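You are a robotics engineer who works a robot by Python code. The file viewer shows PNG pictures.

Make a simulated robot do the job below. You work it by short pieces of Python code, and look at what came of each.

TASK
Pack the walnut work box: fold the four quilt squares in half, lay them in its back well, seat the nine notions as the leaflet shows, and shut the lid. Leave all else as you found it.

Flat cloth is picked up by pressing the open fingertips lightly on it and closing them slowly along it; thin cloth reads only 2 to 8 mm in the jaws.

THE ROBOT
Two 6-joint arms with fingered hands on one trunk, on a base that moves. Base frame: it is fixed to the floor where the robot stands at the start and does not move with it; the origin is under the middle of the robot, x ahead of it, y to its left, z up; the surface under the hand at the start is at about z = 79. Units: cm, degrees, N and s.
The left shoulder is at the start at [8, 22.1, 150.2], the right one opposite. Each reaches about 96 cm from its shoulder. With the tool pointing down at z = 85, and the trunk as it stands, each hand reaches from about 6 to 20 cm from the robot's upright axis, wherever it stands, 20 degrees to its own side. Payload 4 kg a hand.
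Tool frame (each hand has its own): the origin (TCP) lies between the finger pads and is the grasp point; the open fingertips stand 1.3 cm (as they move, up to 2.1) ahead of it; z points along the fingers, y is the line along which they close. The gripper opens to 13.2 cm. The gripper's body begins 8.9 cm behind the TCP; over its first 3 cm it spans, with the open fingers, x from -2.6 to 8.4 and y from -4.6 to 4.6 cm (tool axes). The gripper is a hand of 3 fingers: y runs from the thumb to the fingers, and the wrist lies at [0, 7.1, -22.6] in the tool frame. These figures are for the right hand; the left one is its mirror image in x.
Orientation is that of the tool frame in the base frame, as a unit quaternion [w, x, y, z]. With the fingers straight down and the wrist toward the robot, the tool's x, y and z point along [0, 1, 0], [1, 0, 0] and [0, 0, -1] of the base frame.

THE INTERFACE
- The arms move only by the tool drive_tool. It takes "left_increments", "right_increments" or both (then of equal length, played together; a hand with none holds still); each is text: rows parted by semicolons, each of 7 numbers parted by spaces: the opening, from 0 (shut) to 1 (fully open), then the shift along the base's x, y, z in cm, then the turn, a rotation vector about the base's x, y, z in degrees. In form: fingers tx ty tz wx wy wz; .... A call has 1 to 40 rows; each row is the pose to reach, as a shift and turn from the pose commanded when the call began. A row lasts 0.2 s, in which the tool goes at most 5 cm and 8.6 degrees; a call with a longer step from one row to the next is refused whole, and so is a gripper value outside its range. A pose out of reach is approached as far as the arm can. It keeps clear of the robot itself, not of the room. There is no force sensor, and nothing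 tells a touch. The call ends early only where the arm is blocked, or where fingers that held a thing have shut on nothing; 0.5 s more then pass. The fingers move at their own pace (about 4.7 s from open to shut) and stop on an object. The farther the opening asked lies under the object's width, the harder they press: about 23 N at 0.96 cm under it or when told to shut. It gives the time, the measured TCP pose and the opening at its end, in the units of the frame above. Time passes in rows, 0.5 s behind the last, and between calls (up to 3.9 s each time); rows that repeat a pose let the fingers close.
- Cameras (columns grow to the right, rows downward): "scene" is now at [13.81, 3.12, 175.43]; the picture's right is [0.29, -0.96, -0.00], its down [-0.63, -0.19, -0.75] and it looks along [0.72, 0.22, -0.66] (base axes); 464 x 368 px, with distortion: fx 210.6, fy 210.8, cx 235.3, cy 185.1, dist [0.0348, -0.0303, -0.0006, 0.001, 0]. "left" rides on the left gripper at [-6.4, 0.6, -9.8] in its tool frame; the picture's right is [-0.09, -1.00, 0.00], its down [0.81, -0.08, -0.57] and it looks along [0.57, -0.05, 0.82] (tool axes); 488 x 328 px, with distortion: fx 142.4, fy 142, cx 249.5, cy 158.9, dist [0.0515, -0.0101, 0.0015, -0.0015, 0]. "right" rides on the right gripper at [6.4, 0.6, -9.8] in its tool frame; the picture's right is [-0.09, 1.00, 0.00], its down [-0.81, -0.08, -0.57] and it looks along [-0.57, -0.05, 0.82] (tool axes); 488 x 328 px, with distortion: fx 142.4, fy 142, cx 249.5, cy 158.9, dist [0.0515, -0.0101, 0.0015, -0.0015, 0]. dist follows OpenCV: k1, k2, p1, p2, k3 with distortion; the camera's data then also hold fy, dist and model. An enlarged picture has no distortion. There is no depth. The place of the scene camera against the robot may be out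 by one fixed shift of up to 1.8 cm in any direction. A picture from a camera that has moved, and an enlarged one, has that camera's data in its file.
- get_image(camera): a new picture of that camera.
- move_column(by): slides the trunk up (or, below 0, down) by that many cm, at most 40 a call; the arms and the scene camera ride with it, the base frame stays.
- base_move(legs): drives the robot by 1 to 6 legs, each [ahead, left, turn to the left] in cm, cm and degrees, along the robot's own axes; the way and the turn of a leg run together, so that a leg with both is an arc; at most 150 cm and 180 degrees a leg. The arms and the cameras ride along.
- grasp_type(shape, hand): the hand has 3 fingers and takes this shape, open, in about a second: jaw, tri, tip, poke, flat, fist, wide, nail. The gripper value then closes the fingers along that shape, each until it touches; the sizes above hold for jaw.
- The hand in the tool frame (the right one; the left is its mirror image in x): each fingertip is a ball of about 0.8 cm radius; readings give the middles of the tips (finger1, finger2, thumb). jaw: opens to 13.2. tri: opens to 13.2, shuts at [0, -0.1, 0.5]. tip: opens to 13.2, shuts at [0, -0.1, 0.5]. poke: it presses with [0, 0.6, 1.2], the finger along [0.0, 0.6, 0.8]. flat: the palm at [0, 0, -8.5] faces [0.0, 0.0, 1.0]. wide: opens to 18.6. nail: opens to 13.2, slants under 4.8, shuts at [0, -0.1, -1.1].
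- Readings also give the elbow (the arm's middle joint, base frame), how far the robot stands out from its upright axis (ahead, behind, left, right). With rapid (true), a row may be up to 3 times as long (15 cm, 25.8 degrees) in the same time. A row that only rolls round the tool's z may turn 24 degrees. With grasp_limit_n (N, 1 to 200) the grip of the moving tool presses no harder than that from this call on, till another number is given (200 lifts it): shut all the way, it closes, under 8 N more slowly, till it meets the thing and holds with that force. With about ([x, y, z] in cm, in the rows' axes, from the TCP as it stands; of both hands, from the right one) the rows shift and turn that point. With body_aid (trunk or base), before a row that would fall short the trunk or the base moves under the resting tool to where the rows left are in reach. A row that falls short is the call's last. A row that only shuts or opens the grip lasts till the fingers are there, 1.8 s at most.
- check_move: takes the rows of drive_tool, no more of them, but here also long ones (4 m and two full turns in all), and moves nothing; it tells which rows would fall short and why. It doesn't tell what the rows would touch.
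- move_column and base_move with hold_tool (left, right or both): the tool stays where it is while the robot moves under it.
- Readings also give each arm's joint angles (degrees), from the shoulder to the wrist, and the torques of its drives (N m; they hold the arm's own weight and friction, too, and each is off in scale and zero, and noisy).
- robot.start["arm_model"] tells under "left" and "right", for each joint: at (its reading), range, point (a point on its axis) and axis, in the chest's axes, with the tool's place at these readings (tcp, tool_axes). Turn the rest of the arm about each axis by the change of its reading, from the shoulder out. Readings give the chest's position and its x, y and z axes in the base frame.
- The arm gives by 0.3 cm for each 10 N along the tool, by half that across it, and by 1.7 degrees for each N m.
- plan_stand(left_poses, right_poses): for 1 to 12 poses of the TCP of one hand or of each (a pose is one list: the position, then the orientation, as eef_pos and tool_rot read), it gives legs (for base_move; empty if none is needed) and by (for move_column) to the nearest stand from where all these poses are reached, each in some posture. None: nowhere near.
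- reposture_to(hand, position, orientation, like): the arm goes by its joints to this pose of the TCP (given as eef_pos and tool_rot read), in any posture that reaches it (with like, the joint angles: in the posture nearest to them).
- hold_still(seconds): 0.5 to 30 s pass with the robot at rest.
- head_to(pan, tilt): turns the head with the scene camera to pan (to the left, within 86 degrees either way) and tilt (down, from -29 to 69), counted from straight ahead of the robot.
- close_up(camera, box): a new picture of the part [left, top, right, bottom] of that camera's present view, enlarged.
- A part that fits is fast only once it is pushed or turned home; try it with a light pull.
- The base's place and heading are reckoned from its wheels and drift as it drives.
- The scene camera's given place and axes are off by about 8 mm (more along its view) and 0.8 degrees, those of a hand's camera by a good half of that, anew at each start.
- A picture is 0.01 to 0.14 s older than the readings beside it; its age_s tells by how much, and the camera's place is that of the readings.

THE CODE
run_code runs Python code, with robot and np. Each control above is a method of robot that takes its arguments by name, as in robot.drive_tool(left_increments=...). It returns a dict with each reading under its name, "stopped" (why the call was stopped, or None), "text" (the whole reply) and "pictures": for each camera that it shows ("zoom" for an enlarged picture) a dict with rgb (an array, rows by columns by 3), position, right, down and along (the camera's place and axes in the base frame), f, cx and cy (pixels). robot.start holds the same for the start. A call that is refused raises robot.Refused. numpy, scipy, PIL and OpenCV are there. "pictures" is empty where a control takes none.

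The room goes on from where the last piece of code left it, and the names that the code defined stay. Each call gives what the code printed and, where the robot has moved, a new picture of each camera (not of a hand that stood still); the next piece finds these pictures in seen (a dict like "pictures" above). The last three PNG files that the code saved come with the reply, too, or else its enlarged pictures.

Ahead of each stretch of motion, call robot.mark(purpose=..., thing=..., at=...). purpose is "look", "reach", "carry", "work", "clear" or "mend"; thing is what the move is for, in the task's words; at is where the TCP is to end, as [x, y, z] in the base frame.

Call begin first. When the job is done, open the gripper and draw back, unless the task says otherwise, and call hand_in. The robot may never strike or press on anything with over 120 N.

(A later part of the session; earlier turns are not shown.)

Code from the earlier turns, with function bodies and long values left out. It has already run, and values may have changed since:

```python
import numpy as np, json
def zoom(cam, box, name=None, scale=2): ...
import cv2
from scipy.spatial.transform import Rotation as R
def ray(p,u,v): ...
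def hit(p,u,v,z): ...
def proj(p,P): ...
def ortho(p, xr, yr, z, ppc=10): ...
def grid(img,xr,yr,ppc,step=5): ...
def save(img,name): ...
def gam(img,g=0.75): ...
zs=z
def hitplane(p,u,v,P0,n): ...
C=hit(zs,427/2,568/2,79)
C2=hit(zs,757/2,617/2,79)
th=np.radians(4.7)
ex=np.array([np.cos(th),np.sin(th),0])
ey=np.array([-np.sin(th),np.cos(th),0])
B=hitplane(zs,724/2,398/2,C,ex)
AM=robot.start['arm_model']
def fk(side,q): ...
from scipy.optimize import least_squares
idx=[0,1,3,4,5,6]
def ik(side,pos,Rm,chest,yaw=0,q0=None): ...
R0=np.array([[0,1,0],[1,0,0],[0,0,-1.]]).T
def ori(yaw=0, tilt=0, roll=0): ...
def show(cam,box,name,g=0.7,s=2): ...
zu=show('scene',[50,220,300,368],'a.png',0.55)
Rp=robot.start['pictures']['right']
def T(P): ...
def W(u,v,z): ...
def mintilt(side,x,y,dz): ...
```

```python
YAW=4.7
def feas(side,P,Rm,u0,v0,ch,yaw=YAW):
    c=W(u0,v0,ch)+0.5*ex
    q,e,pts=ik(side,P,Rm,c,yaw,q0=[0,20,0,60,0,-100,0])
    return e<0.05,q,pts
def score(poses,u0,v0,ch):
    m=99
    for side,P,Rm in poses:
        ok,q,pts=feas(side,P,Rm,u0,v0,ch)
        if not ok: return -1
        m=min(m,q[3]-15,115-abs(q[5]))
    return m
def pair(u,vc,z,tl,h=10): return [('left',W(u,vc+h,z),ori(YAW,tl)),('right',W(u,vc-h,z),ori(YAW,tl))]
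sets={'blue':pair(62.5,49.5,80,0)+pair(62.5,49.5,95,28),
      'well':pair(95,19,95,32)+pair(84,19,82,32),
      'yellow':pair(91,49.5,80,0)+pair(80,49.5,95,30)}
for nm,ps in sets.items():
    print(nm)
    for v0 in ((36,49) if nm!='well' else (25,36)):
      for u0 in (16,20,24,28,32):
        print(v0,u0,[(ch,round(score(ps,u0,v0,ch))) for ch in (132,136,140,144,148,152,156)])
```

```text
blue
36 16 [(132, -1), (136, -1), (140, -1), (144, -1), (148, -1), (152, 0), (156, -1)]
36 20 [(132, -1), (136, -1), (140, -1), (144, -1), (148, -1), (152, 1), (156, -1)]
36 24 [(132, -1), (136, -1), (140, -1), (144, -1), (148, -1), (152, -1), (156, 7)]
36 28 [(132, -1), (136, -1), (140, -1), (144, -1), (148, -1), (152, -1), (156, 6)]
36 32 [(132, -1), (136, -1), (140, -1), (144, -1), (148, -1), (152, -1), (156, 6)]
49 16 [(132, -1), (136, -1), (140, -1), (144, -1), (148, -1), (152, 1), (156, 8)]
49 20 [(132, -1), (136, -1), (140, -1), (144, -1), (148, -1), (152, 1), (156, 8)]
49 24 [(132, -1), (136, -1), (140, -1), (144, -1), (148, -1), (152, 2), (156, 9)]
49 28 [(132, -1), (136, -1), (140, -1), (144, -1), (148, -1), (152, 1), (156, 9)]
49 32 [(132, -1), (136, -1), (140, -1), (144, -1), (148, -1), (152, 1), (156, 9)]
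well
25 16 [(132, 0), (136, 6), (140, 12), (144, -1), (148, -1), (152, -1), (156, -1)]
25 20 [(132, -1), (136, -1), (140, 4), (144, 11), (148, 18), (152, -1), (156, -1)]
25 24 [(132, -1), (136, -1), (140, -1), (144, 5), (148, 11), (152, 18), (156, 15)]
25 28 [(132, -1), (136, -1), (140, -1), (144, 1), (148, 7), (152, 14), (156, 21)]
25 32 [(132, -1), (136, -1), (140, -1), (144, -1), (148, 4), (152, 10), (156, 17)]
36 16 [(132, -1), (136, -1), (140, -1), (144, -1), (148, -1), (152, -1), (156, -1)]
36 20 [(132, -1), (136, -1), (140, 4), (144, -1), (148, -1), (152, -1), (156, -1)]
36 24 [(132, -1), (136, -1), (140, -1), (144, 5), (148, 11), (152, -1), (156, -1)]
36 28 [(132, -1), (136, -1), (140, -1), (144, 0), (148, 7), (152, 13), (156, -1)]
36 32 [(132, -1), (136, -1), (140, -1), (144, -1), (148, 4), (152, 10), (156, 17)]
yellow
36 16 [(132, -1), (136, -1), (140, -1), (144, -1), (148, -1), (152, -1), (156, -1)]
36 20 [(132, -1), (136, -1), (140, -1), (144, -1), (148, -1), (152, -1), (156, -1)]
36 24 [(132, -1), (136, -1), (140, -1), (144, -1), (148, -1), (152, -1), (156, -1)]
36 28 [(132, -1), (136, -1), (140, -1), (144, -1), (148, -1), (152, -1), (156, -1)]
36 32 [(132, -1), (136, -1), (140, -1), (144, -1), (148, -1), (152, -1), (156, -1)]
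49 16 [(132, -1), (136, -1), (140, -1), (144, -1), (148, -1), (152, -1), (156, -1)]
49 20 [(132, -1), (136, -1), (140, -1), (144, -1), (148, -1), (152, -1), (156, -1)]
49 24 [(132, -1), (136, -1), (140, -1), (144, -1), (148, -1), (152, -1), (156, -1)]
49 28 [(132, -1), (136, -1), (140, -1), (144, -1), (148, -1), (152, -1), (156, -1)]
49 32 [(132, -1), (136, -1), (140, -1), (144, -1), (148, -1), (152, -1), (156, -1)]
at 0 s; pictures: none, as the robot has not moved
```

```python
from scipy.interpolate import PchipInterpolator
from scipy.spatial.transform import Slerp
def q2R(q): return R.from_quat([q[1],q[2],q[3],q[0]]).as_matrix()
def R2q(M): x,y,z,w=R.from_matrix(M).as_quat(); return [float(w),float(x),float(y),float(z)]
S={'last':robot.start}; cmd={}; OPN={'left':1.0,'right':1.0}
def meas(side,r=None):
    r=r or S['last']; return np.array(r[side+'_eef_pos'],float), q2R(r[side+'_tool_rot'])
def sync(sides=('left','right')):
    for s in sides: cmd[s]=meas(s)
sync()
def upd(r):
    S['last']={**S['last'],**r}; return r
def eul(M):
    y,x,t=R.from_matrix(M@R0.T).as_euler('ZXY',degrees=True); return np.array([y,-t,x])
def rep(r=None,sides=('left','right')):
    r=r or S['last']
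    print('t',r.get('clock'),'stopped',r.get('stopped'),'base',r.get('robot x, y, heading'),'chest',r.get('chest position'))
    for s in sides:
        if s+'_eef_pos' not in r: continue
        p,M=meas(s,r); print(s,'uvz',T(p),'yaw/tilt/roll',eul(M),'w',r[s+'_width'],'err',p-cmd[s][0],'q',r.get(s+'_joint angles'),'tau',r.get(s+'_joint torques'),'tips',r.get(s+'_fingertips'))
def plan(paths,step=3.5,astep=7.0,ease=True,hold=0,smooth=True,nmin=1):
    # paths: side -> list of (pos|None, R|None, opening|None); same count for both sides
    P={}
    for s,wp in paths.items():
        ps=[cmd[s][0]]; Rs=[cmd[s][1]]; os_=[OPN[s]]
        for w in wp:
            ps.append(ps[-1] if w[0] is None else np.array(w[0],float)); Rs.append(Rs[-1] if w[1] is None else w[1]); os_.append(os_[-1] if (len(w)<3 or w[2] is None) else w[2])
        P[s]=(np.array(ps),Rs,np.array(os_))
    K=len(next(iter(paths.values())))
    steps=np.broadcast_to(step,(K,))
    dur=[]
    for k in range(K):
        d=0.3
        for s,(ps,Rs,os_) in P.items():
            d=max(d,np.linalg.norm(ps[k+1]-ps[k])/steps[k],np.degrees(R.from_matrix(Rs[k+1]@Rs[k].T).magnitude())/astep)
        dur.append(d)
    tk=np.r_[0,np.cumsum(dur)]
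    N=max(nmin,int(np.ceil(tk[-1]+(1 if ease and tk[-1]>2 else 0))))
    while True:
        if ease and N>3:
            w=np.ones(N); w[0]=w[-1]=0.5
        else: w=np.ones(N)
        ts=np.minimum(np.cumsum(w)/w.sum()*tk[-1],tk[-1])
        out={}; ok=True
        for s,(ps,Rs,os_) in P.items():
            pp=PchipInterpolator(tk,ps)(ts) if (smooth and K>1) else np.stack([np.interp(ts,tk,ps[:,i]) for i in range(3)],1)
            rr=Slerp(tk,R.from_matrix(np.array(Rs)))(ts)
            oo=np.array([os_[min(K,np.searchsorted(tk,t-1e-9))] for t in ts])
            if np.linalg.norm(np.diff(np.vstack([ps[0],pp]),axis=0),axis=1).max()>4.9: ok=False
            ra=R.concatenate([R.from_matrix(Rs[0]),rr])
            if np.degrees((ra[1:]*ra[:-1].inv()).magnitude()).max()>8.4: ok=False
            out[s]=[(pp[i],rr[i].as_matrix(),float(oo[i])) for i in range(N)]
            out[s]+=[out[s][-1]]*hold
        if ok: return out
        N+=1
def rows2txt(s,rows):
    p0,M0=cmd[s]
    return '; '.join(' '.join(f'{x:.4f}' for x in [o,*(p-p0),*np.degrees(R.from_matrix(M@M0.T).as_rotvec())]) for p,M,o in rows)
def chk(pl):
    return robot.check_move(**{s+'_increments':rows2txt(s,rows[:40]) for s,rows in pl.items()})['text']
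def run(pl,**kw):
    n=len(next(iter(pl.values())))
    for a in range(0,n,40):
        r=upd(robot.drive_tool(**{s+'_increments':rows2txt(s,rows[a:a+40]) for s,rows in pl.items()},**kw))
        for s,rows in pl.items():
            p,M,o=rows[min(a+40,n)-1]; cmd[s]=(p,M); OPN[s]=o
        if r['stopped']:
            print('STOPPED',r['stopped']); print(r['text']); sync(pl.keys()); return r
    return r
def go(left=None,right=None,kw={},**k):
    return run(plan({s:w for s,w in (('left',left),('right',right)) if w is not None},**k),**kw)
def base_to(u0,v0,yaw=None,**kw):
    yaw=YAW if yaw is None else yaw
    x,y,h=S['last']['robot x, y, heading']; d=W(u0,v0,0)[:2]-np.array([x,y]); dt=yaw-h
    a=np.radians(h+dt/2); l=np.array([[np.cos(a),np.sin(a)],[-np.sin(a),np.cos(a)]])@d
    r=upd(robot.base_move(legs=[[float(l[0]),float(l[1]),float(dt)]],**kw)); sync(); return r
def column(by,**kw):
    r=upd(robot.column_move(by=by,**kw) if False else robot.move_column(by=by,**kw)); sync(); return r
def mark(p,t,at): robot.mark(purpose=p,thing=t,at=[float(round(x,1)) for x in at])
op=lambda w: float(np.clip(w/13.2,0,1))
pl=plan({'left':[([32.5,22.5,90],ori(0,20),op(5))],'right':[([32.5,2.5,90],ori(0,20),op(5))]},step=4)
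print(len(pl['left']),chk(pl))
```

```text
12 left hand would fall short: row 4, 5, 6, 7, 8, 9, 10, 11, 12 (row 4: joint 5 at its end (1 is at the shoulder); short by 2.9 cm and 1.0 degrees; another posture of the arm reaches the last pose; with body_aid the robot looks for a place from which the rows are in reach)
right hand would fall short: row 1, 2, 3, 4, 5, 6, 7, 8, 9, 10, 11, 12 (row 1: joint 5 at its end (1 is at the shoulder); short by 1.6 cm and 1.0 degrees; another posture of the arm reaches the last pose; with body_aid the robot looks for a place from which the rows are in reach)
left fingertips at the last pose, as now bent (base frame): [[39.5, 21.3, 92.2], [39.5, 23.7, 92.2], [25.4, 22.5, 87.2]]
right fingertips at the last pose, as now bent (base frame): [[39.2, 3.6, 92.3], [39.2, 1.2, 92.3], [25.2, 2.4, 87.3]]
at 0 s; pictures: scene
```

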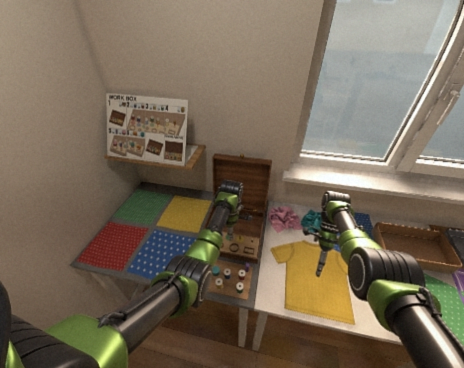

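```python
def ikpath(pl,chest=None,yaw=None,verbose=False):
    L=S['last']; chest=L['chest position'] if chest is None else chest; yaw=L['robot x, y, heading'][2] if yaw is None else yaw
    res={}
    for s,rows in pl.items():
        q=L[s+'_joint angles']; o=[]
        for p,M,_ in rows:
            q,e,pts=ik(s,p,M,chest,yaw,q0=q); o.append((e,q.copy(),pts))
        es=np.array([x[0] for x in o]); qs=np.array([x[1] for x in o])
        print(s,'maxerr %.2f'%es.max(),'rows bad',np.where(es>0.05)[0],'pitch',qs[:,5].min().round(1),qs[:,5].max().round(1),'elbow min',qs[:,3].min().round(1),'last',qs[-1])
        if verbose:
            for e,q,pts in o: print('  ',round(e,2),q,'wrist',T(pts[5]),'elbow',T(pts[3]))
        res[s]=o
    return res
pl=plan({'left':[([66,22.2,97],ori(0,37),op(5)),([50,22.3,93],ori(0,32),op(5)),([32.5,22.5,92],ori(0,26),op(5))],
         'right':[([66,-13.5,96.5],ori(0,20),op(5)),([50,-6,93],ori(0,32),op(5)),([32.5,2.5,92],ori(0,26),op(5))]},step=4,astep=8)
_=ikpath(pl); print(len(pl['left']),chk(pl))
```

```text
left maxerr 0.00 rows bad [] pitch -111.5 -104.9 elbow min 63.4 last [   1.24  -26.96    0.    123.66   -0.29 -110.93   -1.21]
right maxerr 1.34 rows bad [0 1 2] pitch -115.0 -109.0 elbow min 24.7 last [ -49.79   -8.91    0.    109.76   11.48 -109.8    52.74]
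13 right hand would fall short: row 1, 2, 3, 4, 5, 6, 7, 8, 9, 10, 11, 12, 13 (row 1: joint 5 at its end (1 is at the shoulder); short by 0.3 cm and 4.0 degrees; another posture of the arm reaches the last pose; with body_aid the robot looks for a place from which the rows are in reach)
left fingertips at the last pose, as now bent (base frame): [[39.2, 21.3, 94.9], [39.2, 23.7, 94.9], [25.8, 22.5, 88.5]]
right fingertips at the last pose, as now bent (base frame): [[38.9, 3.6, 95.0], [38.9, 1.2, 95.0], [25.5, 2.4, 88.5]]
at 0 s; pictures: scene
```

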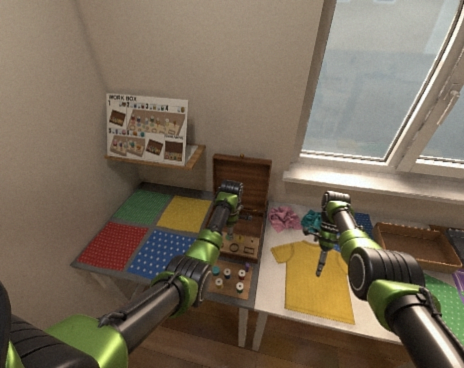

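```python
pl=plan({'left':[([66,22.2,97],ori(0,35),op(5)),([50,22.3,93],ori(0,32),op(5)),([32.5,22.5,92],ori(0,26),op(5))],
         'right':[([66,-13,90.5],ori(0,20),op(5)),([50,-6,90.5],ori(0,30),op(5)),([32.5,2.5,92],ori(0,26),op(5))]},step=4,astep=8)
_=ikpath(pl); t=chk(pl); print(len(pl['left']),t)
if 'fall short' not in t:
    mark('reach','blue quilt square',W(62.5,59.5,96))
    r=run(pl); rep()
    if not r['stopped']:
        column(4); r=base_to(30,37); rep(); print(r['text'])
        upd(robot.head_to(pan=5,tilt=66))
```

```text
left maxerr 0.00 rows bad [] pitch -111.5 -106.7 elbow min 62.8 last [   1.24  -26.96    0.    123.66   -0.29 -110.93   -1.21]
right maxerr 0.00 rows bad [] pitch -111.3 -104.4 elbow min 20.7 last [ -49.79   -8.91    0.    109.76   11.48 -109.8    52.74]
13 every row is in reach
left fingertips at the last pose, as now bent (base frame): [[39.2, 21.3, 94.9], [39.2, 23.7, 94.9], [25.8, 22.5, 88.5]]
right fingertips at the last pose, as now bent (base frame): [[38.9, 3.6, 95.0], [38.9, 1.2, 95.0], [25.5, 2.4, 88.5]]
t 4.2 stopped None base [0.14, -0.16, -0.1] chest [0.11, 0.06, 150.17]
left uvz [34.04 19.78 92.12] yaw/tilt/roll [ 0.08 26.17 -0.02] w 4.99 err [-0.19  0.    0.12] q [1.1, -27.2, 0.0, 124.3, -0.2, -110.8, -1.1] tau [0.73, -2.67, 1.64, 6.53, 0.33, 0.11, 0.16] tips [[-1.21, 3.3, 0.42], [1.21, 3.3, 0.49], [-0.06, -3.44, 0.39]]
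right uvz [32.22 -0.19 92.18] yaw/tilt/roll [-0.19 26.15 -0.12] w 5.02 err [-0.37 -0.05  0.18] q [-50.2, -9.3, 0.0, 110.7, 11.3, -110.0, 53.4] tau [-0.08, 6.28, -0.48, 8.05, 0.1, 0.1, 0.02] tips [[1.22, 3.3, 0.47], [-1.23, 3.3, 0.52], [-0.07, -3.43, 0.4]]
t 8.2 stopped None base [26.75, 39.47, 4.5] chest [26.82, 39.17, 154.18]
left uvz [62.21 59.38 96.17] yaw/tilt/roll [ 4.85 26.27  0.12] w 4.99 err [0. 0. 0.] q [1.0, -27.2, 0.0, 124.2, -0.2, -110.7, -1.0] tau [1.27, -1.95, 1.41, 6.48, 0.15, -0.06, 0.08] tips [[-1.21, 3.3, 0.42], [1.21, 3.3, 0.49], [-0.06, -3.44, 0.39]]
right uvz [62.05 39.35 96.24] yaw/tilt/roll [ 4.66 26.26 -0.01] w 5.02 err [0. 0. 0.] q [-50.2, -9.3, 0.0, 110.7, 11.2, -110.0, 53.4] tau [0.01, 6.69, -0.37, 7.53, 0.12, 0.11, 0.11] tips [[1.22, 3.3, 0.47], [-1.23, 3.3, 0.52], [-0.07, -3.43, 0.4]]
clock: 8.2
left_eef_pos: [57.14, 64.28, 96.17]
left_tool_rot: [0.153, 0.659, 0.717, 0.168]
left_width: 4.99
left_shape: jaw
left_fingertips: [[-1.21, 3.3, 0.42], [1.21, 3.3, 0.49], [-0.06, -3.44, 0.39]]
left_joint angles: [1.0, -27.2, 0.0, 124.2, -0.2, -110.7, -1.0]
left_joint torques: [1.27, -1.95, 1.41, 6.48, 0.15, -0.06, 0.08]
left_elbow: [19.3, 60.7, 119.1]
right_eef_pos: [58.62, 44.3, 96.24]
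right_tool_rot: [0.154, 0.66, 0.716, 0.167]
right_width: 5.02
right_shape: jaw
right_fingertips: [[1.22, 3.3, 0.47], [-1.23, 3.3, 0.52], [-0.07, -3.43, 0.4]]
right_joint angles: [-50.2, -9.3, 0.0, 110.7, 11.2, -110.0, 53.4]
right_joint torques: [0.01, 6.69, -0.37, 7.53, 0.12, 0.11, 0.11]
right_elbow: [35.4, 16.1, 116.6]
trunk travel left (down, up): [-79.4, 4.6]
robot x, y, heading: [26.75, 39.47, 4.5]
stands out: [37.0, 29.0, 29.0, 32.0]
chest position: [26.82, 39.17, 154.18]
chest axes: [[0.9966, 0.0828, 0.0008], [-0.0828, 0.9966, 0.0013], [-0.0007, -0.0014, 1.0]]
head pan, tilt: [16.9, 41.1]
at 10 s; pictures: scene, right, left
```

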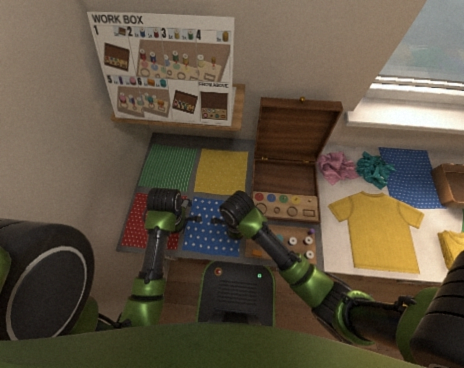

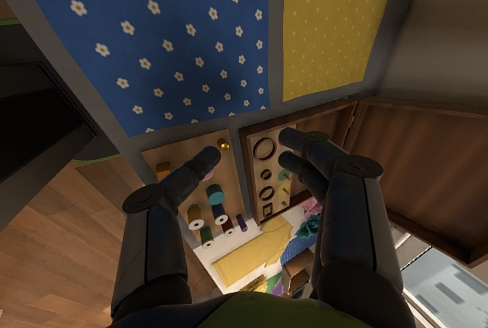

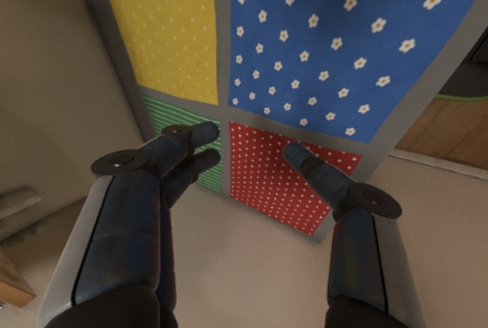

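```python
def orthoT(p,ur,vr,z,ppc=10):
    us=np.arange(ur[1],ur[0],-1/ppc); vs=np.arange(vr[1],vr[0],-1/ppc)
    U,V=np.meshgrid(us,vs,indexing='ij')
    P=U.reshape(-1,1)*ex+V.reshape(-1,1)*ey+np.array([0,0,z])
    uv=proj(p,P).astype(np.float32)
    D=P-np.array(p['position']); c=(D@np.array(p['along']))/np.linalg.norm(D,axis=1)
    uv[c<0.35]=-10
    return cv2.remap(p['rgb'],uv[:,0].reshape(U.shape),uv[:,1].reshape(U.shape),cv2.INTER_CUBIC)
def top(p,ur,vr,z=79,ppc=20,g=0.7,step=5): return grid(gam(orthoT(p,ur,vr,z,ppc),g),ur,vr,ppc,step)
def aim(cam,pts,m=4):
    p=robot.get_image(camera=cam)['pictures'][cam]; uv=proj(p,pts); h,w=p['rgb'].shape[:2]
    b=[max(0,uv[:,0].min()-m),max(0,uv[:,1].min()-m),min(w,uv[:,0].max()+m),min(h,uv[:,1].max()+m)]
    return zoom(cam,[int(x) for x in b])
def zreg(cam,ur,vr,z=79,m=2): return aim(cam,[W(u,v,z) for u in ur for v in vr],m)
ur=(44,82); vr=(30,70)
zA=zreg('scene',ur,vr); save(top(zA,ur,vr),'a.png')
PL=seen['left']; PR=seen['right']
save(top(PL,ur,vr),'b.png'); save(top(PR,ur,vr),'c.png')
LOG={'s1':dict(seen)}
```

```text
at 10 s; pictures: a.png, b.png, c.png
```

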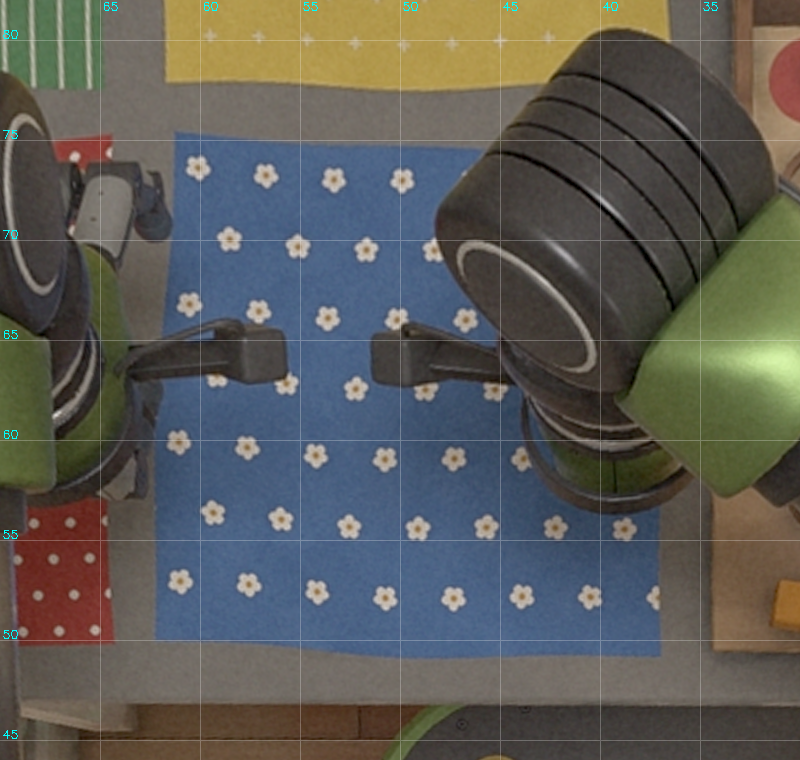

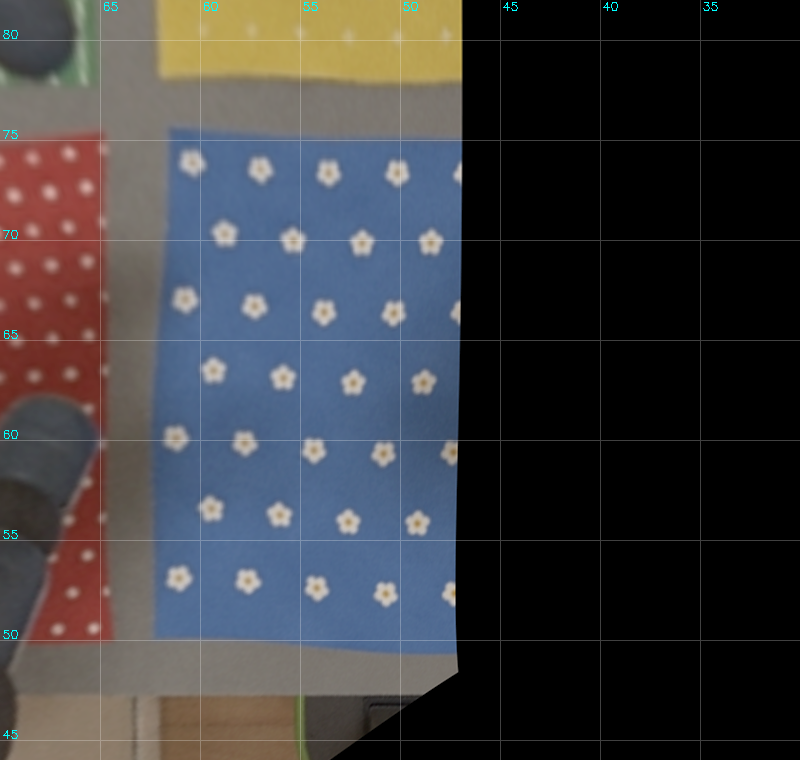

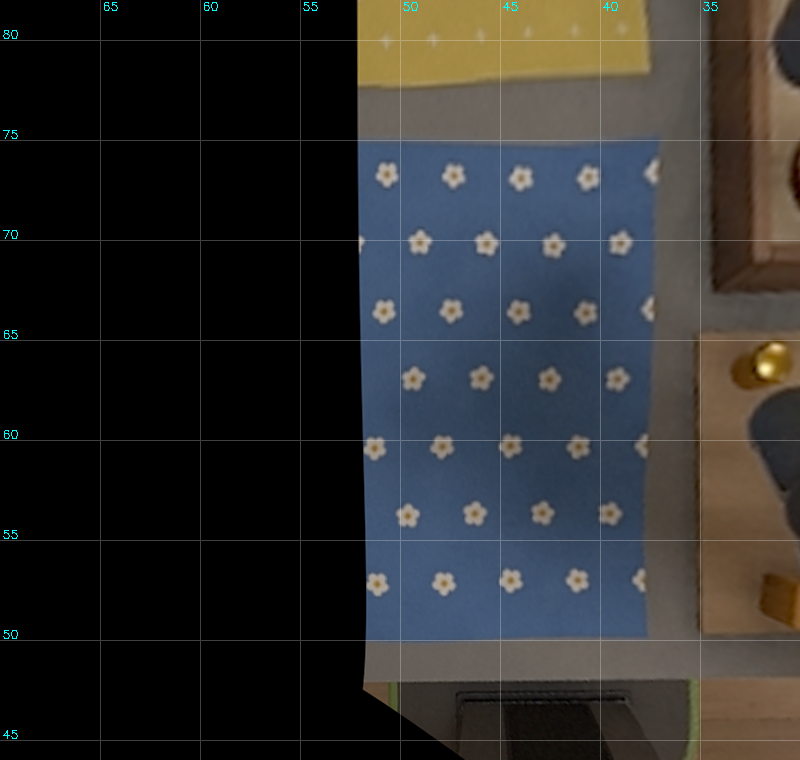

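```python
cmd['left']=(cmd['left'][0],cmd['left'][1])
uL,vL,uR,vR=62.7,59.7,62.25,39.9
yw=YAW-1.3
pl=plan({'left':[(W(uL,vL,87),ori(yw,10),op(4.5)),(W(uL,vL,81.2),ori(yw,0),op(4.5))],
         'right':[(W(uR,vR,87),ori(yw,10),op(4.5)),(W(uR,vR,81.2),ori(yw,0),op(4.5))]},step=[3,1.8],astep=6)
_=ikpath(pl); t=chk(pl); print(len(pl['left']),t)
if 'fall short' not in t:
    mark('reach','blue quilt square',W(uL,vL,80.2))
    r=run(pl); rep()
```

```text
left maxerr 0.14 rows bad [3] pitch -115.0 -111.5 elbow min 80.1 last [   0.9    -5.76    0.     80.07   -1.41 -114.52   -2.12]
right maxerr 0.00 rows bad [] pitch -109.3 -104.3 elbow min 64.9 last [ -38.27    7.54    0.     64.95   25.   -104.26   38.63]
8 every row is in reach
left fingertips at the last pose, as now bent (base frame): [[61.1, 63.8, 80.6], [61.0, 66.2, 80.6], [54.3, 64.6, 80.7]]
right fingertips at the last pose, as now bent (base frame): [[62.1, 46.4, 80.7], [62.2, 44.0, 80.7], [55.4, 44.8, 80.8]]
t 11.7 stopped None base [26.77, 39.49, 4.5] chest [27.15, 39.5, 154.18]
left uvz [62.85 59.84 81.11] yaw/tilt/roll [ 3.32 -0.09 -0.4 ] w 4.54 err [ 0.14  0.15 -0.09] q [1.1, -6.1, 0.0, 80.6, -1.5, -114.6, -2.7] tau [1.03, 3.23, 1.58, 5.14, 0.25, -0.35, 0.13] tips [[-1.17, 2.93, 0.39], [1.21, 3.05, 0.48], [-0.03, -3.17, 0.4]]
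right uvz [62.42 40.06 81.22] yaw/tilt/roll [ 3.32 -0.17 -0.16] w 4.54 err [0.16 0.17 0.02] q [-38.5, 7.2, 0.0, 65.8, 25.1, -104.5, 39.4] tau [0.26, 9.76, -0.42, 6.73, 0.3, -0.38, 0.18] tips [[1.11, 3.11, 0.5], [-1.13, 3.13, 0.44], [0.01, -3.12, 0.41]]
at 12 s; pictures: scene, right, left
```

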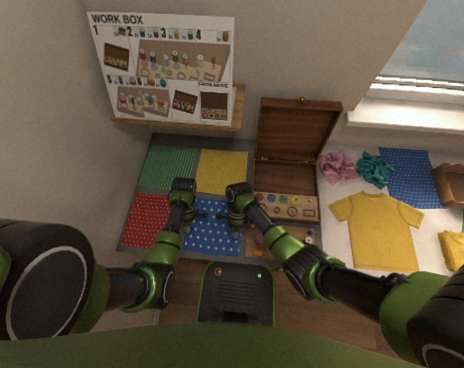

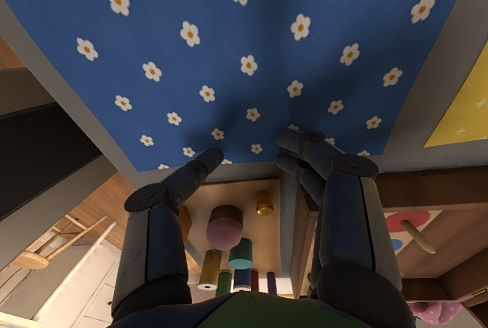

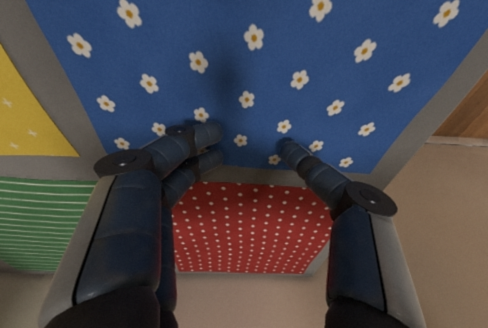

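```python
LOG['s2']=dict(seen)
from scipy import ndimage as ndi
def flowers(p,ur=(49,76),vr=(36,63),ppc=20):
    im=orthoT(p,ur,vr,79,ppc).astype(float)
    r,g,b=im[...,0],im[...,1],im[...,2]
    ratio=(r+5)/(b+5)
    blue=(ratio<0.62)&(b>25)
    m=(ratio>0.85)&(r>45)
    lab,n=ndi.label(m); out=[]
    for i in range(1,n+1):
        mm=lab==i; a=mm.sum()/ppc**2
        if not 0.55<a<1.8: continue
        ring=ndi.binary_dilation(mm,iterations=9)&~ndi.binary_dilation(mm,iterations=5)
        if blue[ring].mean()<0.93: continue
        rr,cc=ndi.center_of_mass(mm); u=ur[1]-rr/ppc; v=vr[1]-cc/ppc
        out.append((u,v,*proj(p,W(u,v,79))[0]))
    return np.array(out)
views=[('left',LOG['s1']['left']),('left',LOG['s2']['left']),('right',LOG['s1']['right']),('right',LOG['s2']['right']),('scene',zA)]
F=[flowers(p) for _,p in views]; print([len(f) for f in F])
lm=[]; obs=[]
for k,f in enumerate(F):
    for u,v,px,py in f:
        d=[np.hypot(u-a,v-b) for a,b in lm]
        if d and min(d)<1.3: j=int(np.argmin(d))
        else: lm.append((u,v)); j=len(lm)-1
        obs.append((k,j,px,py))
def corr(p,x):
    # x: shift (right,down,along) cm, rotvec about the camera's own axes in degrees
    A=np.array([p['right'],p['down'],p['along']],float).T
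    U_,_,Vt=np.linalg.svd(A); A=U_@Vt
    A2=A@R.from_rotvec(np.radians(x[3:6])).as_matrix()
    q=dict(p); q['position']=np.array(p['position'])+A@x[:3]; q['right'],q['down'],q['along']=A2.T; return q
ci={'left':0,'right':1,'scene':2}
def res(x):
    cs=x[:18].reshape(3,6); zt=x[18]; Lm=x[19:].reshape(-1,2); o=[]
    for k,(nm,p) in enumerate(views):
        q=corr(p,cs[ci[nm]]); ob=[a for a in obs if a[0]==k]
        P=np.array([W(*Lm[a[1]],zt) for a in ob]); o.append(((proj(q,P)-np.array([a[2:] for a in ob]))/0.5).ravel())
    o.append((cs[:2,:3]/0.3).ravel()); o.append((cs[:2,3:]/0.4).ravel()); o.append(cs[2,:3]/1.0); o.append(cs[2,3:]/0.6); o.append([(zt-79)/1.0])
    return np.concatenate(o)
x0=np.r_[np.zeros(18),79,np.array(lm).ravel()]
s=least_squares(res,x0); cov=np.linalg.inv(s.jac.T@s.jac)
print(s.x[:18].reshape(3,6),s.x[18],np.sqrt(np.diag(cov))[:19],np.sqrt(np.mean(s.fun**2)))
```

```text
[28, 14, 26, 17, 28]
[[-0.05 -0.15  0.41 -0.29 -0.43 -0.04]
 [ 0.25  0.24 -0.12 -0.11 -0.19  0.11]
 [-0.14 -0.07  1.25  0.27 -0.31 -0.48]] 79.13061691009297 [0.19 0.18 0.15 0.13 0.18 0.21 0.19 0.19 0.14 0.13 0.19 0.21 0.66 0.65 0.5  0.37 0.37 0.27 0.09] 0.20916578871664845
at 12 s; pictures: none, as the robot has not moved
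```

```python
CAL={nm:s.x[:18].reshape(3,6)[i] for nm,i in ci.items()}
ZT=79.1
def cc(nm,p): return corr(p,CAL[nm])
def edges_u(p,v,ur,test,ppc=40,z=ZT):
    im=orthoT(p,ur,(v-0.3,v+0.3),z,ppc).astype(float).mean(1)
    m=test(im); i=np.where(m)[0]
    return (ur[1]-i.max()/ppc, ur[1]-i.min()/ppc) if len(i) else None
isblue=lambda im:((im[:,0]+5)/(im[:,2]+5)<0.7)&(im[:,2]>40)
for v in (61,59.7,56,50): e=edges_u(cc('left',LOG['s1']['left']),v,(48,77),isblue); print('L',v,e,np.mean(e))
for v in (50,44,39.9,38.5): e=edges_u(cc('right',LOG['s1']['right']),v,(48,77),isblue); print('R',v,e,np.mean(e))
```

```text
L 61 (np.float64(50.675), np.float64(75.7)) 63.1875
L 59.7 (np.float64(50.65), np.float64(75.6)) 63.125
L 56 (np.float64(50.425), np.float64(75.275)) 62.85
L 50 (np.float64(49.9), np.float64(75.175)) 62.537499999999994
R 50 (np.float64(49.95), np.float64(75.1)) 62.525
R 44 (np.float64(50.125), np.float64(74.875)) 62.5
R 39.9 (np.float64(50.175), np.float64(74.975)) 62.574999999999996
R 38.5 (np.float64(50.15), np.float64(75.1)) 62.625
at 12 s; pictures: none, as the robot has not moved
```

```python
mark('reach','blue quilt square',W(63.0,59.8,80.0))
r=go(left=[(W(62.95,59.6,80.1),None)],right=[(W(62.45,39.8,80.0),None)],step=0.5); rep()
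```

```text
t 13.2 stopped None base [26.76, 39.49, 4.6] chest [26.93, 39.43, 154.21]
left uvz [63.1  59.8  80.48] yaw/tilt/roll [ 3.32 -0.25 -0.24] w 4.54 err [0.14 0.21 0.38] q [0.9, -5.0, 0.0, 78.2, -1.5, -113.4, -2.5] tau [0.53, 1.34, 1.4, 3.12, 0.97, 0.92, -0.13] tips [[-1.17, 2.93, 0.39], [1.21, 3.05, 0.48], [-0.03, -3.17, 0.4]]
right uvz [62.64 40.04 80.41] yaw/tilt/roll [ 3.24  0.32 -0.17] w 4.48 err [0.17 0.26 0.41] q [-38.3, 8.0, 0.0, 63.2, 24.7, -102.6, 38.5] tau [0.43, 7.24, -1.47, 2.46, 0.01, 0.39, 0.01] tips [[1.23, 2.87, 0.49], [-1.15, 2.87, 0.5], [0.01, -3.12, 0.41]]
at 13 s; pictures: scene, right, left
```

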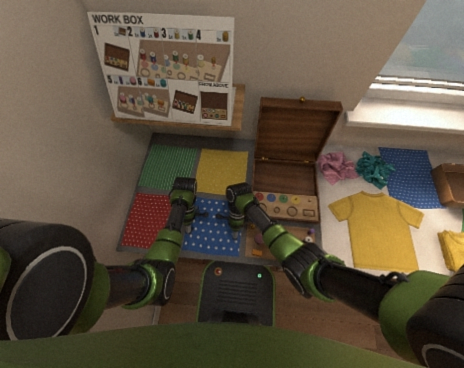

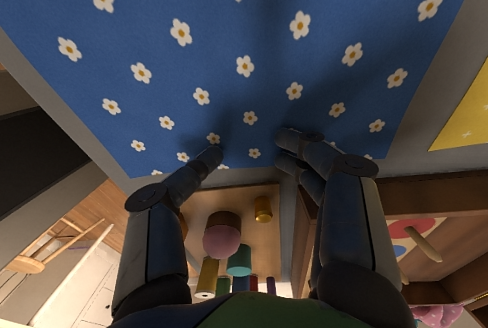

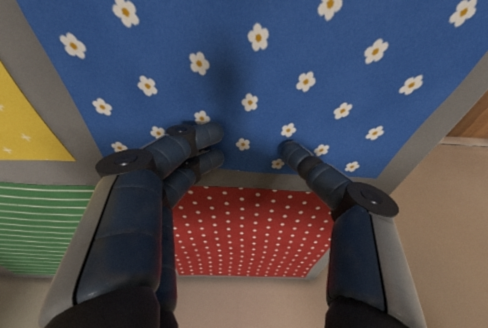

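```python
def grip(sides,w_to,rate=0.4,hold=2,dz=0,**kw):
    n=int(np.ceil(max(abs(OPN[s]*13.2-w_to) for s in sides)/rate)); n=max(n,1)
    pl={}
    for s in sides:
        o=np.linspace(OPN[s],op(w_to),n+1)[1:]
        pl[s]=[(cmd[s][0]+np.array([0,0,dz*(i+1)/n]),cmd[s][1],float(x)) for i,x in enumerate(o)]
        pl[s]+=[pl[s][-1]]*hold
    return run(pl,**kw)
mark('work','blue quilt square',W(63.0,59.8,80.1))
r=grip(['left','right'],0,rate=0.4,hold=2); rep()
show('left',[150,70,350,220],'a.png'); show('right',[150,70,350,220],'b.png');
z=zreg('scene',(44,82),(30,70)); save(top(z,(44,82),(30,70)),'c.png')
```

```text
t 16.8 stopped None base [26.77, 39.49, 4.5] chest [27.15, 39.46, 154.19]
left uvz [63.25 59.69 80.29] yaw/tilt/roll [ 3.4  -0.01 -0.49] w 0.83 err [0.3  0.11 0.19] q [0.9, -5.0, 0.0, 78.1, -1.2, -113.0, -2.5] tau [1.52, 1.28, 1.71, 3.66, -0.13, -0.16, 0.17] tips [[-1.18, 0.75, 0.24], [1.16, 0.57, 0.3], [0.02, -0.6, 0.01]]
right uvz [62.83 40.09 80.21] yaw/tilt/roll [ 3.32  0.07 -0.25] w 0.86 err [0.35 0.32 0.21] q [-38.2, 8.4, 0.0, 62.4, 24.7, -102.4, 38.2] tau [-0.47, 7.01, -0.69, 3.42, 0.36, -0.8, 0.24] tips [[1.19, 0.73, 0.37], [-1.25, 0.66, 0.23], [-0.06, -0.57, 0.09]]
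at 17 s; pictures: scene, right, left, a.png, b.png, c.png
```

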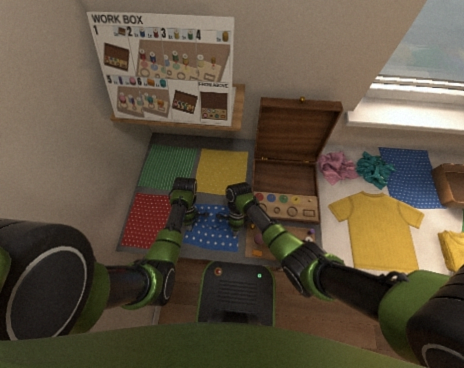

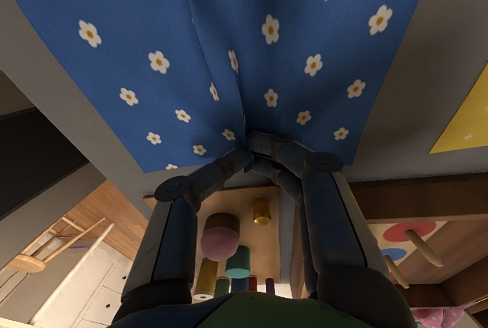

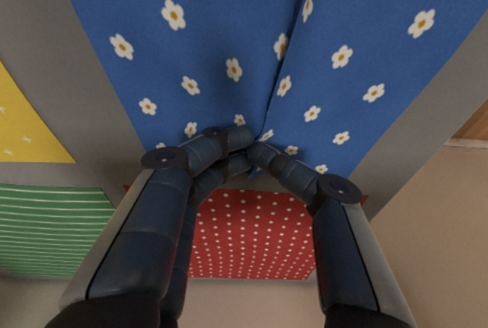

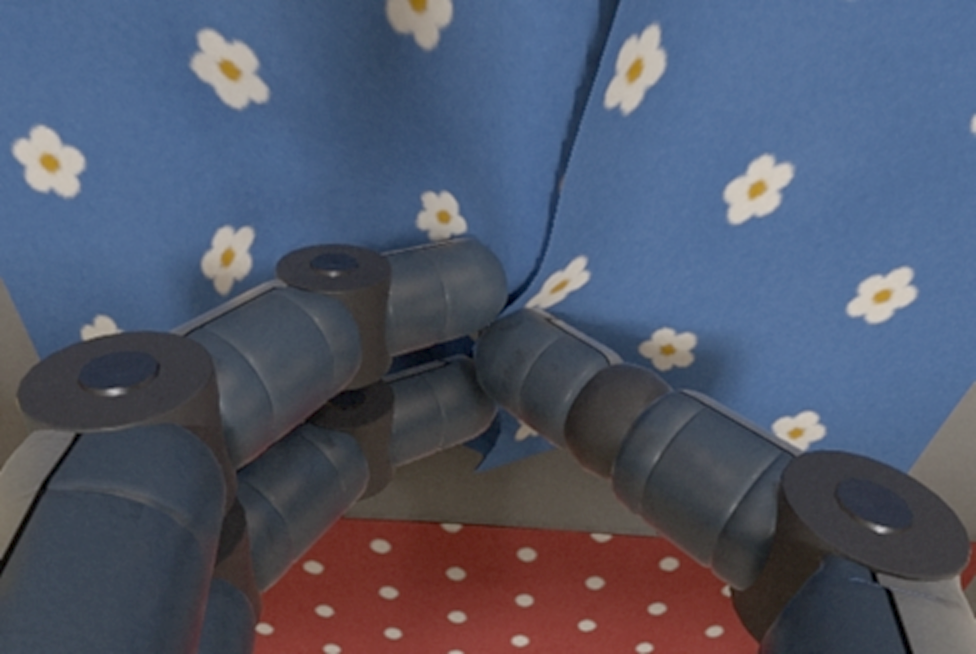

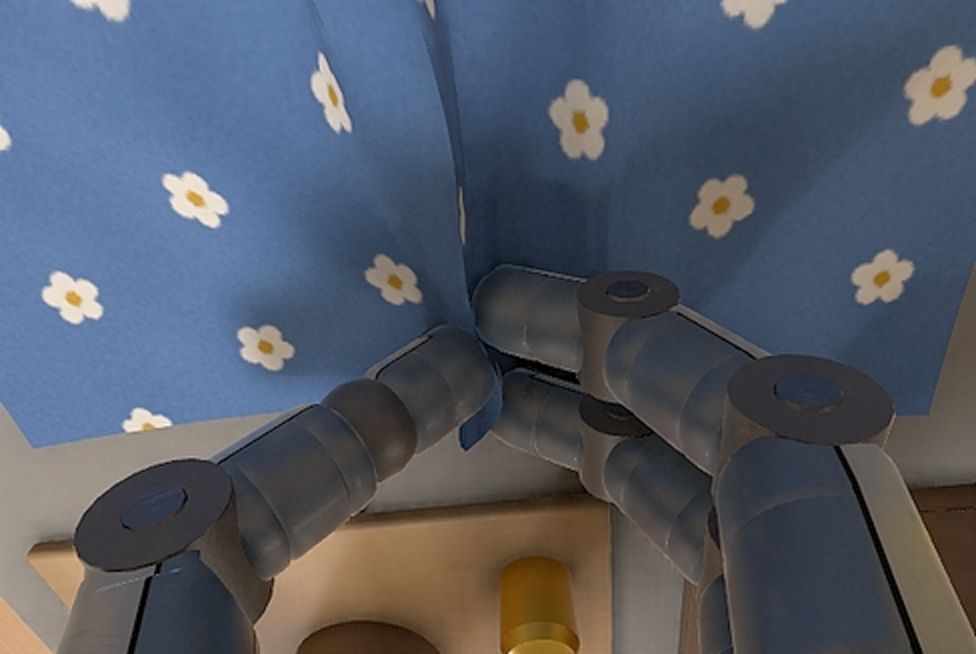

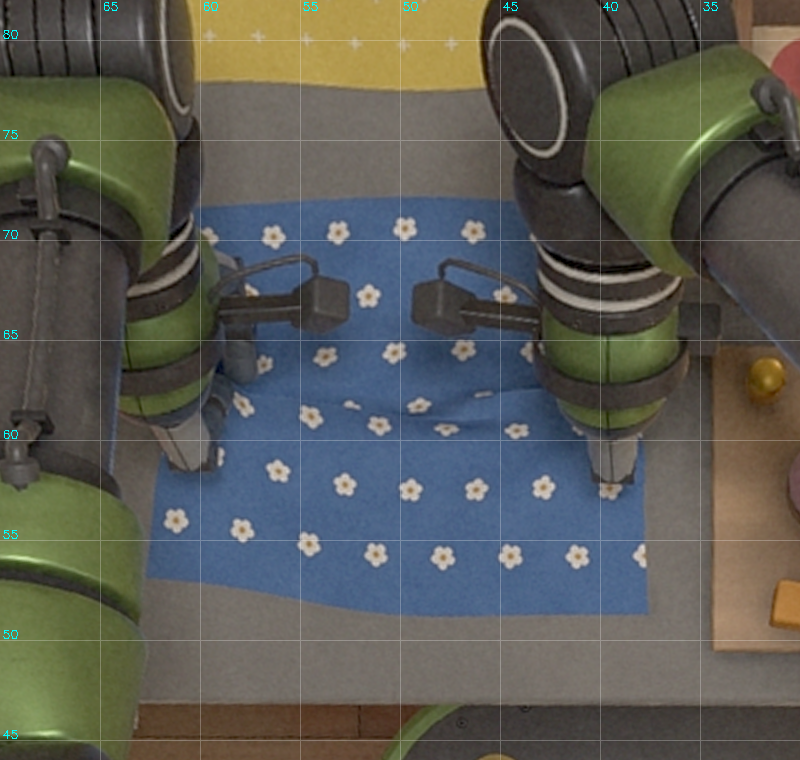

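```python
mark('work','blue quilt square (fold in half)',W(63,59.8,97))
pl=plan({'left':[(W(63,59.7,83),ori(YAW-0.5,5)),(W(63.3,59.8,90),ori(YAW,20)),(W(64,59.8,97),ori(YAW,32))],
         'right':[(W(62.6,39.7,83),ori(YAW-0.5,5)),(W(63.1,39.6,90),ori(YAW,20)),(W(64,39.6,97),ori(YAW,32))]},step=[1.2,2,2],astep=5)
_=ikpath(pl); t=chk(pl); print(len(pl['left']),t)
if 'fall short' not in t:
    r=run(pl); rep()
    z=aim('scene',[W(u,v,zz) for u in (55,72) for v in (33,66) for zz in (85,99)]); save(gam(cv2.resize(z['rgb'],None,fx=2,fy=2,interpolation=cv2.INTER_CUBIC)),'a.png')
    show('left',[100,0,400,220],'b.png'); show('right',[100,0,400,220],'c.png');
```

```text
left maxerr 0.00 rows bad [] pitch -113.4 -105.3 elbow min 79.0 last [   2.09  -28.03    0.    125.1    -0.27 -105.3    -1.94]
right maxerr 0.00 rows bad [] pitch -106.8 -102.4 elbow min 63.7 last [ -50.75   -9.36    0.    110.99    6.62 -106.78   52.18]
11 every row is in reach
left fingertips at the last pose, as now bent (base frame): [[59.9, 63.9, 97.0], [59.6, 66.3, 97.0], [58.5, 65.0, 96.6]]
right fingertips at the last pose, as now bent (base frame): [[61.3, 46.1, 97.1], [61.5, 43.7, 97.1], [60.2, 44.8, 96.6]]
t 19.6 stopped None base [26.77, 39.49, 4.5] chest [27.05, 39.48, 154.18]
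left uvz [64.13 59.93 96.95] yaw/tilt/roll [ 4.55 31.86 -0.29] w 0.7 err [ 0.12  0.14 -0.05] q [2.4, -28.1, 0.0, 125.4, -0.1, -105.3, -2.6] tau [2.51, -3.01, 1.55, 6.47, -0.62, 0.2, 0.42] tips [[-1.22, 0.69, 0.31], [1.23, 0.54, 0.25], [0.02, -0.44, 0.04]]
right uvz [64.15 39.88 97.06] yaw/tilt/roll [ 4.61 31.7   0.21] w 0.77 err [0.13 0.29 0.06] q [-50.9, -9.3, 0.0, 111.3, 6.8, -107.0, 52.7] tau [-0.12, 3.86, -0.18, 7.39, -0.69, -0.65, 0.55] tips [[1.19, 0.73, 0.37], [-1.21, 0.53, 0.2], [-0.01, -0.55, -0.03]]
at 20 s; pictures: scene, right, left, a.png, b.png, c.png
```

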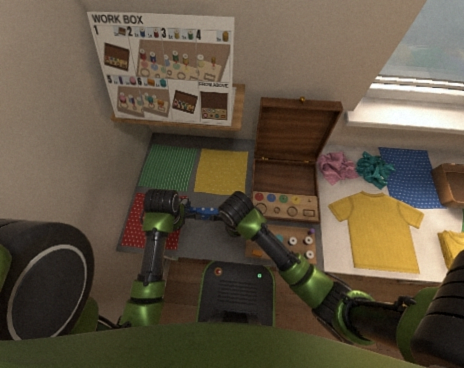

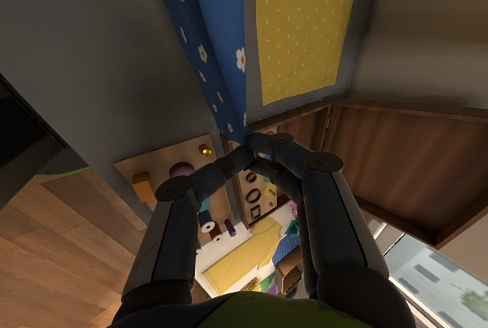

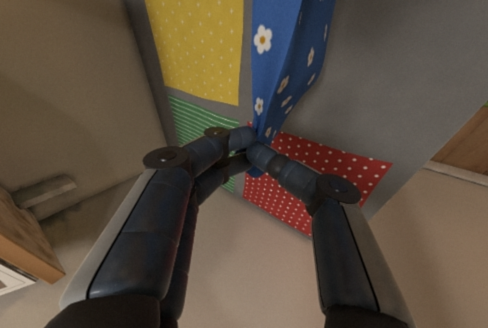

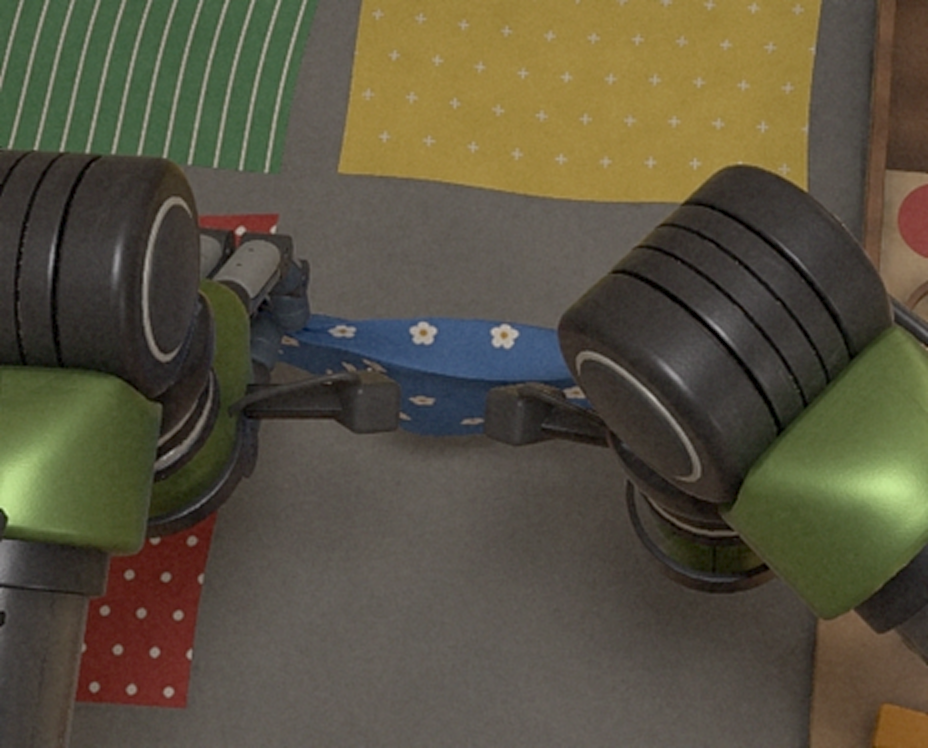

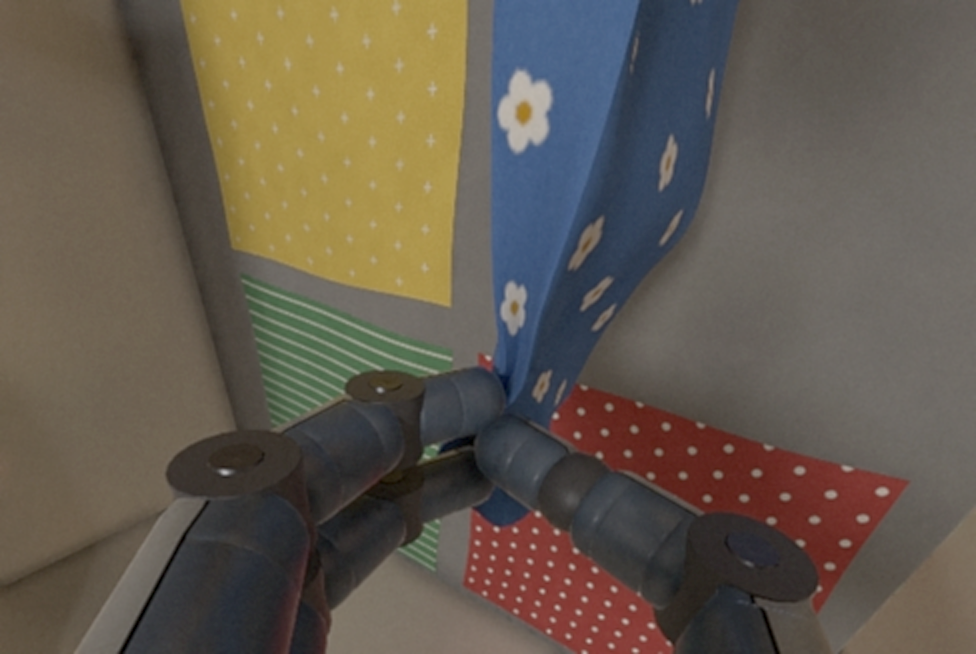

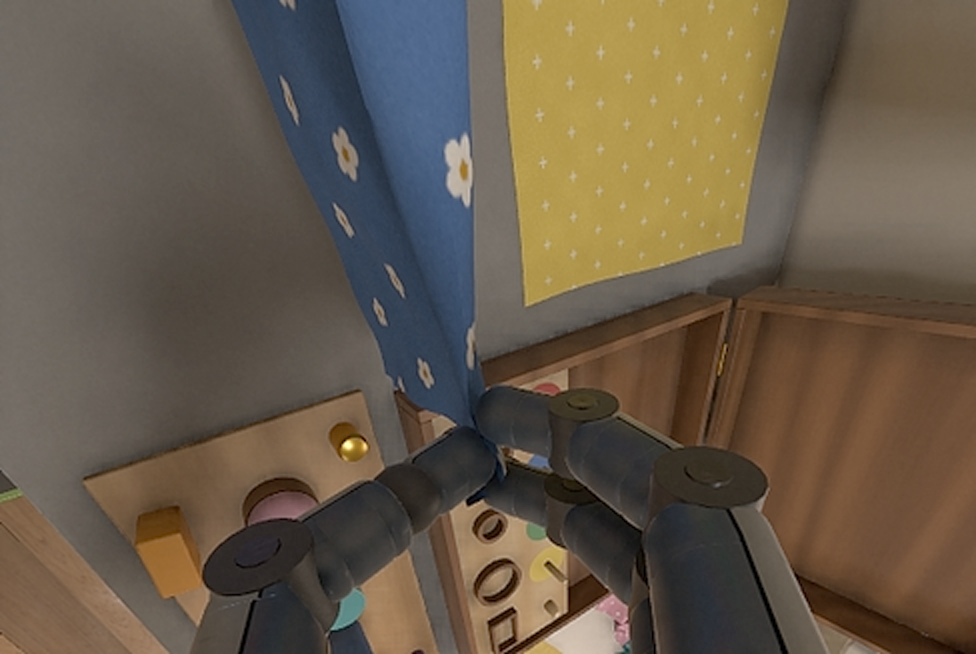

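```python
LOG['s3']=dict(seen)
def big(z,name,g=0.6,s=2): save(gam(cv2.resize(z['rgb'],None,fx=s,fy=s,interpolation=cv2.INTER_CUBIC),g),name); return z
zb=big(aim('scene',[W(u,v,zz) for u in (66,100) for v in (1,36) for zz in (79,85)]),'a.png',0.55,2.5)
zl=big(aim('scene',[W(u,v,zz) for u in (96,108) for v in (1,36) for zz in (80,118)]),'b.png',0.55)
zrb=big(zoom('right',[225,80,400,250]),'c.png',0.55,2.5)
```

```text
at 20 s; pictures: a.png, b.png, c.png
```

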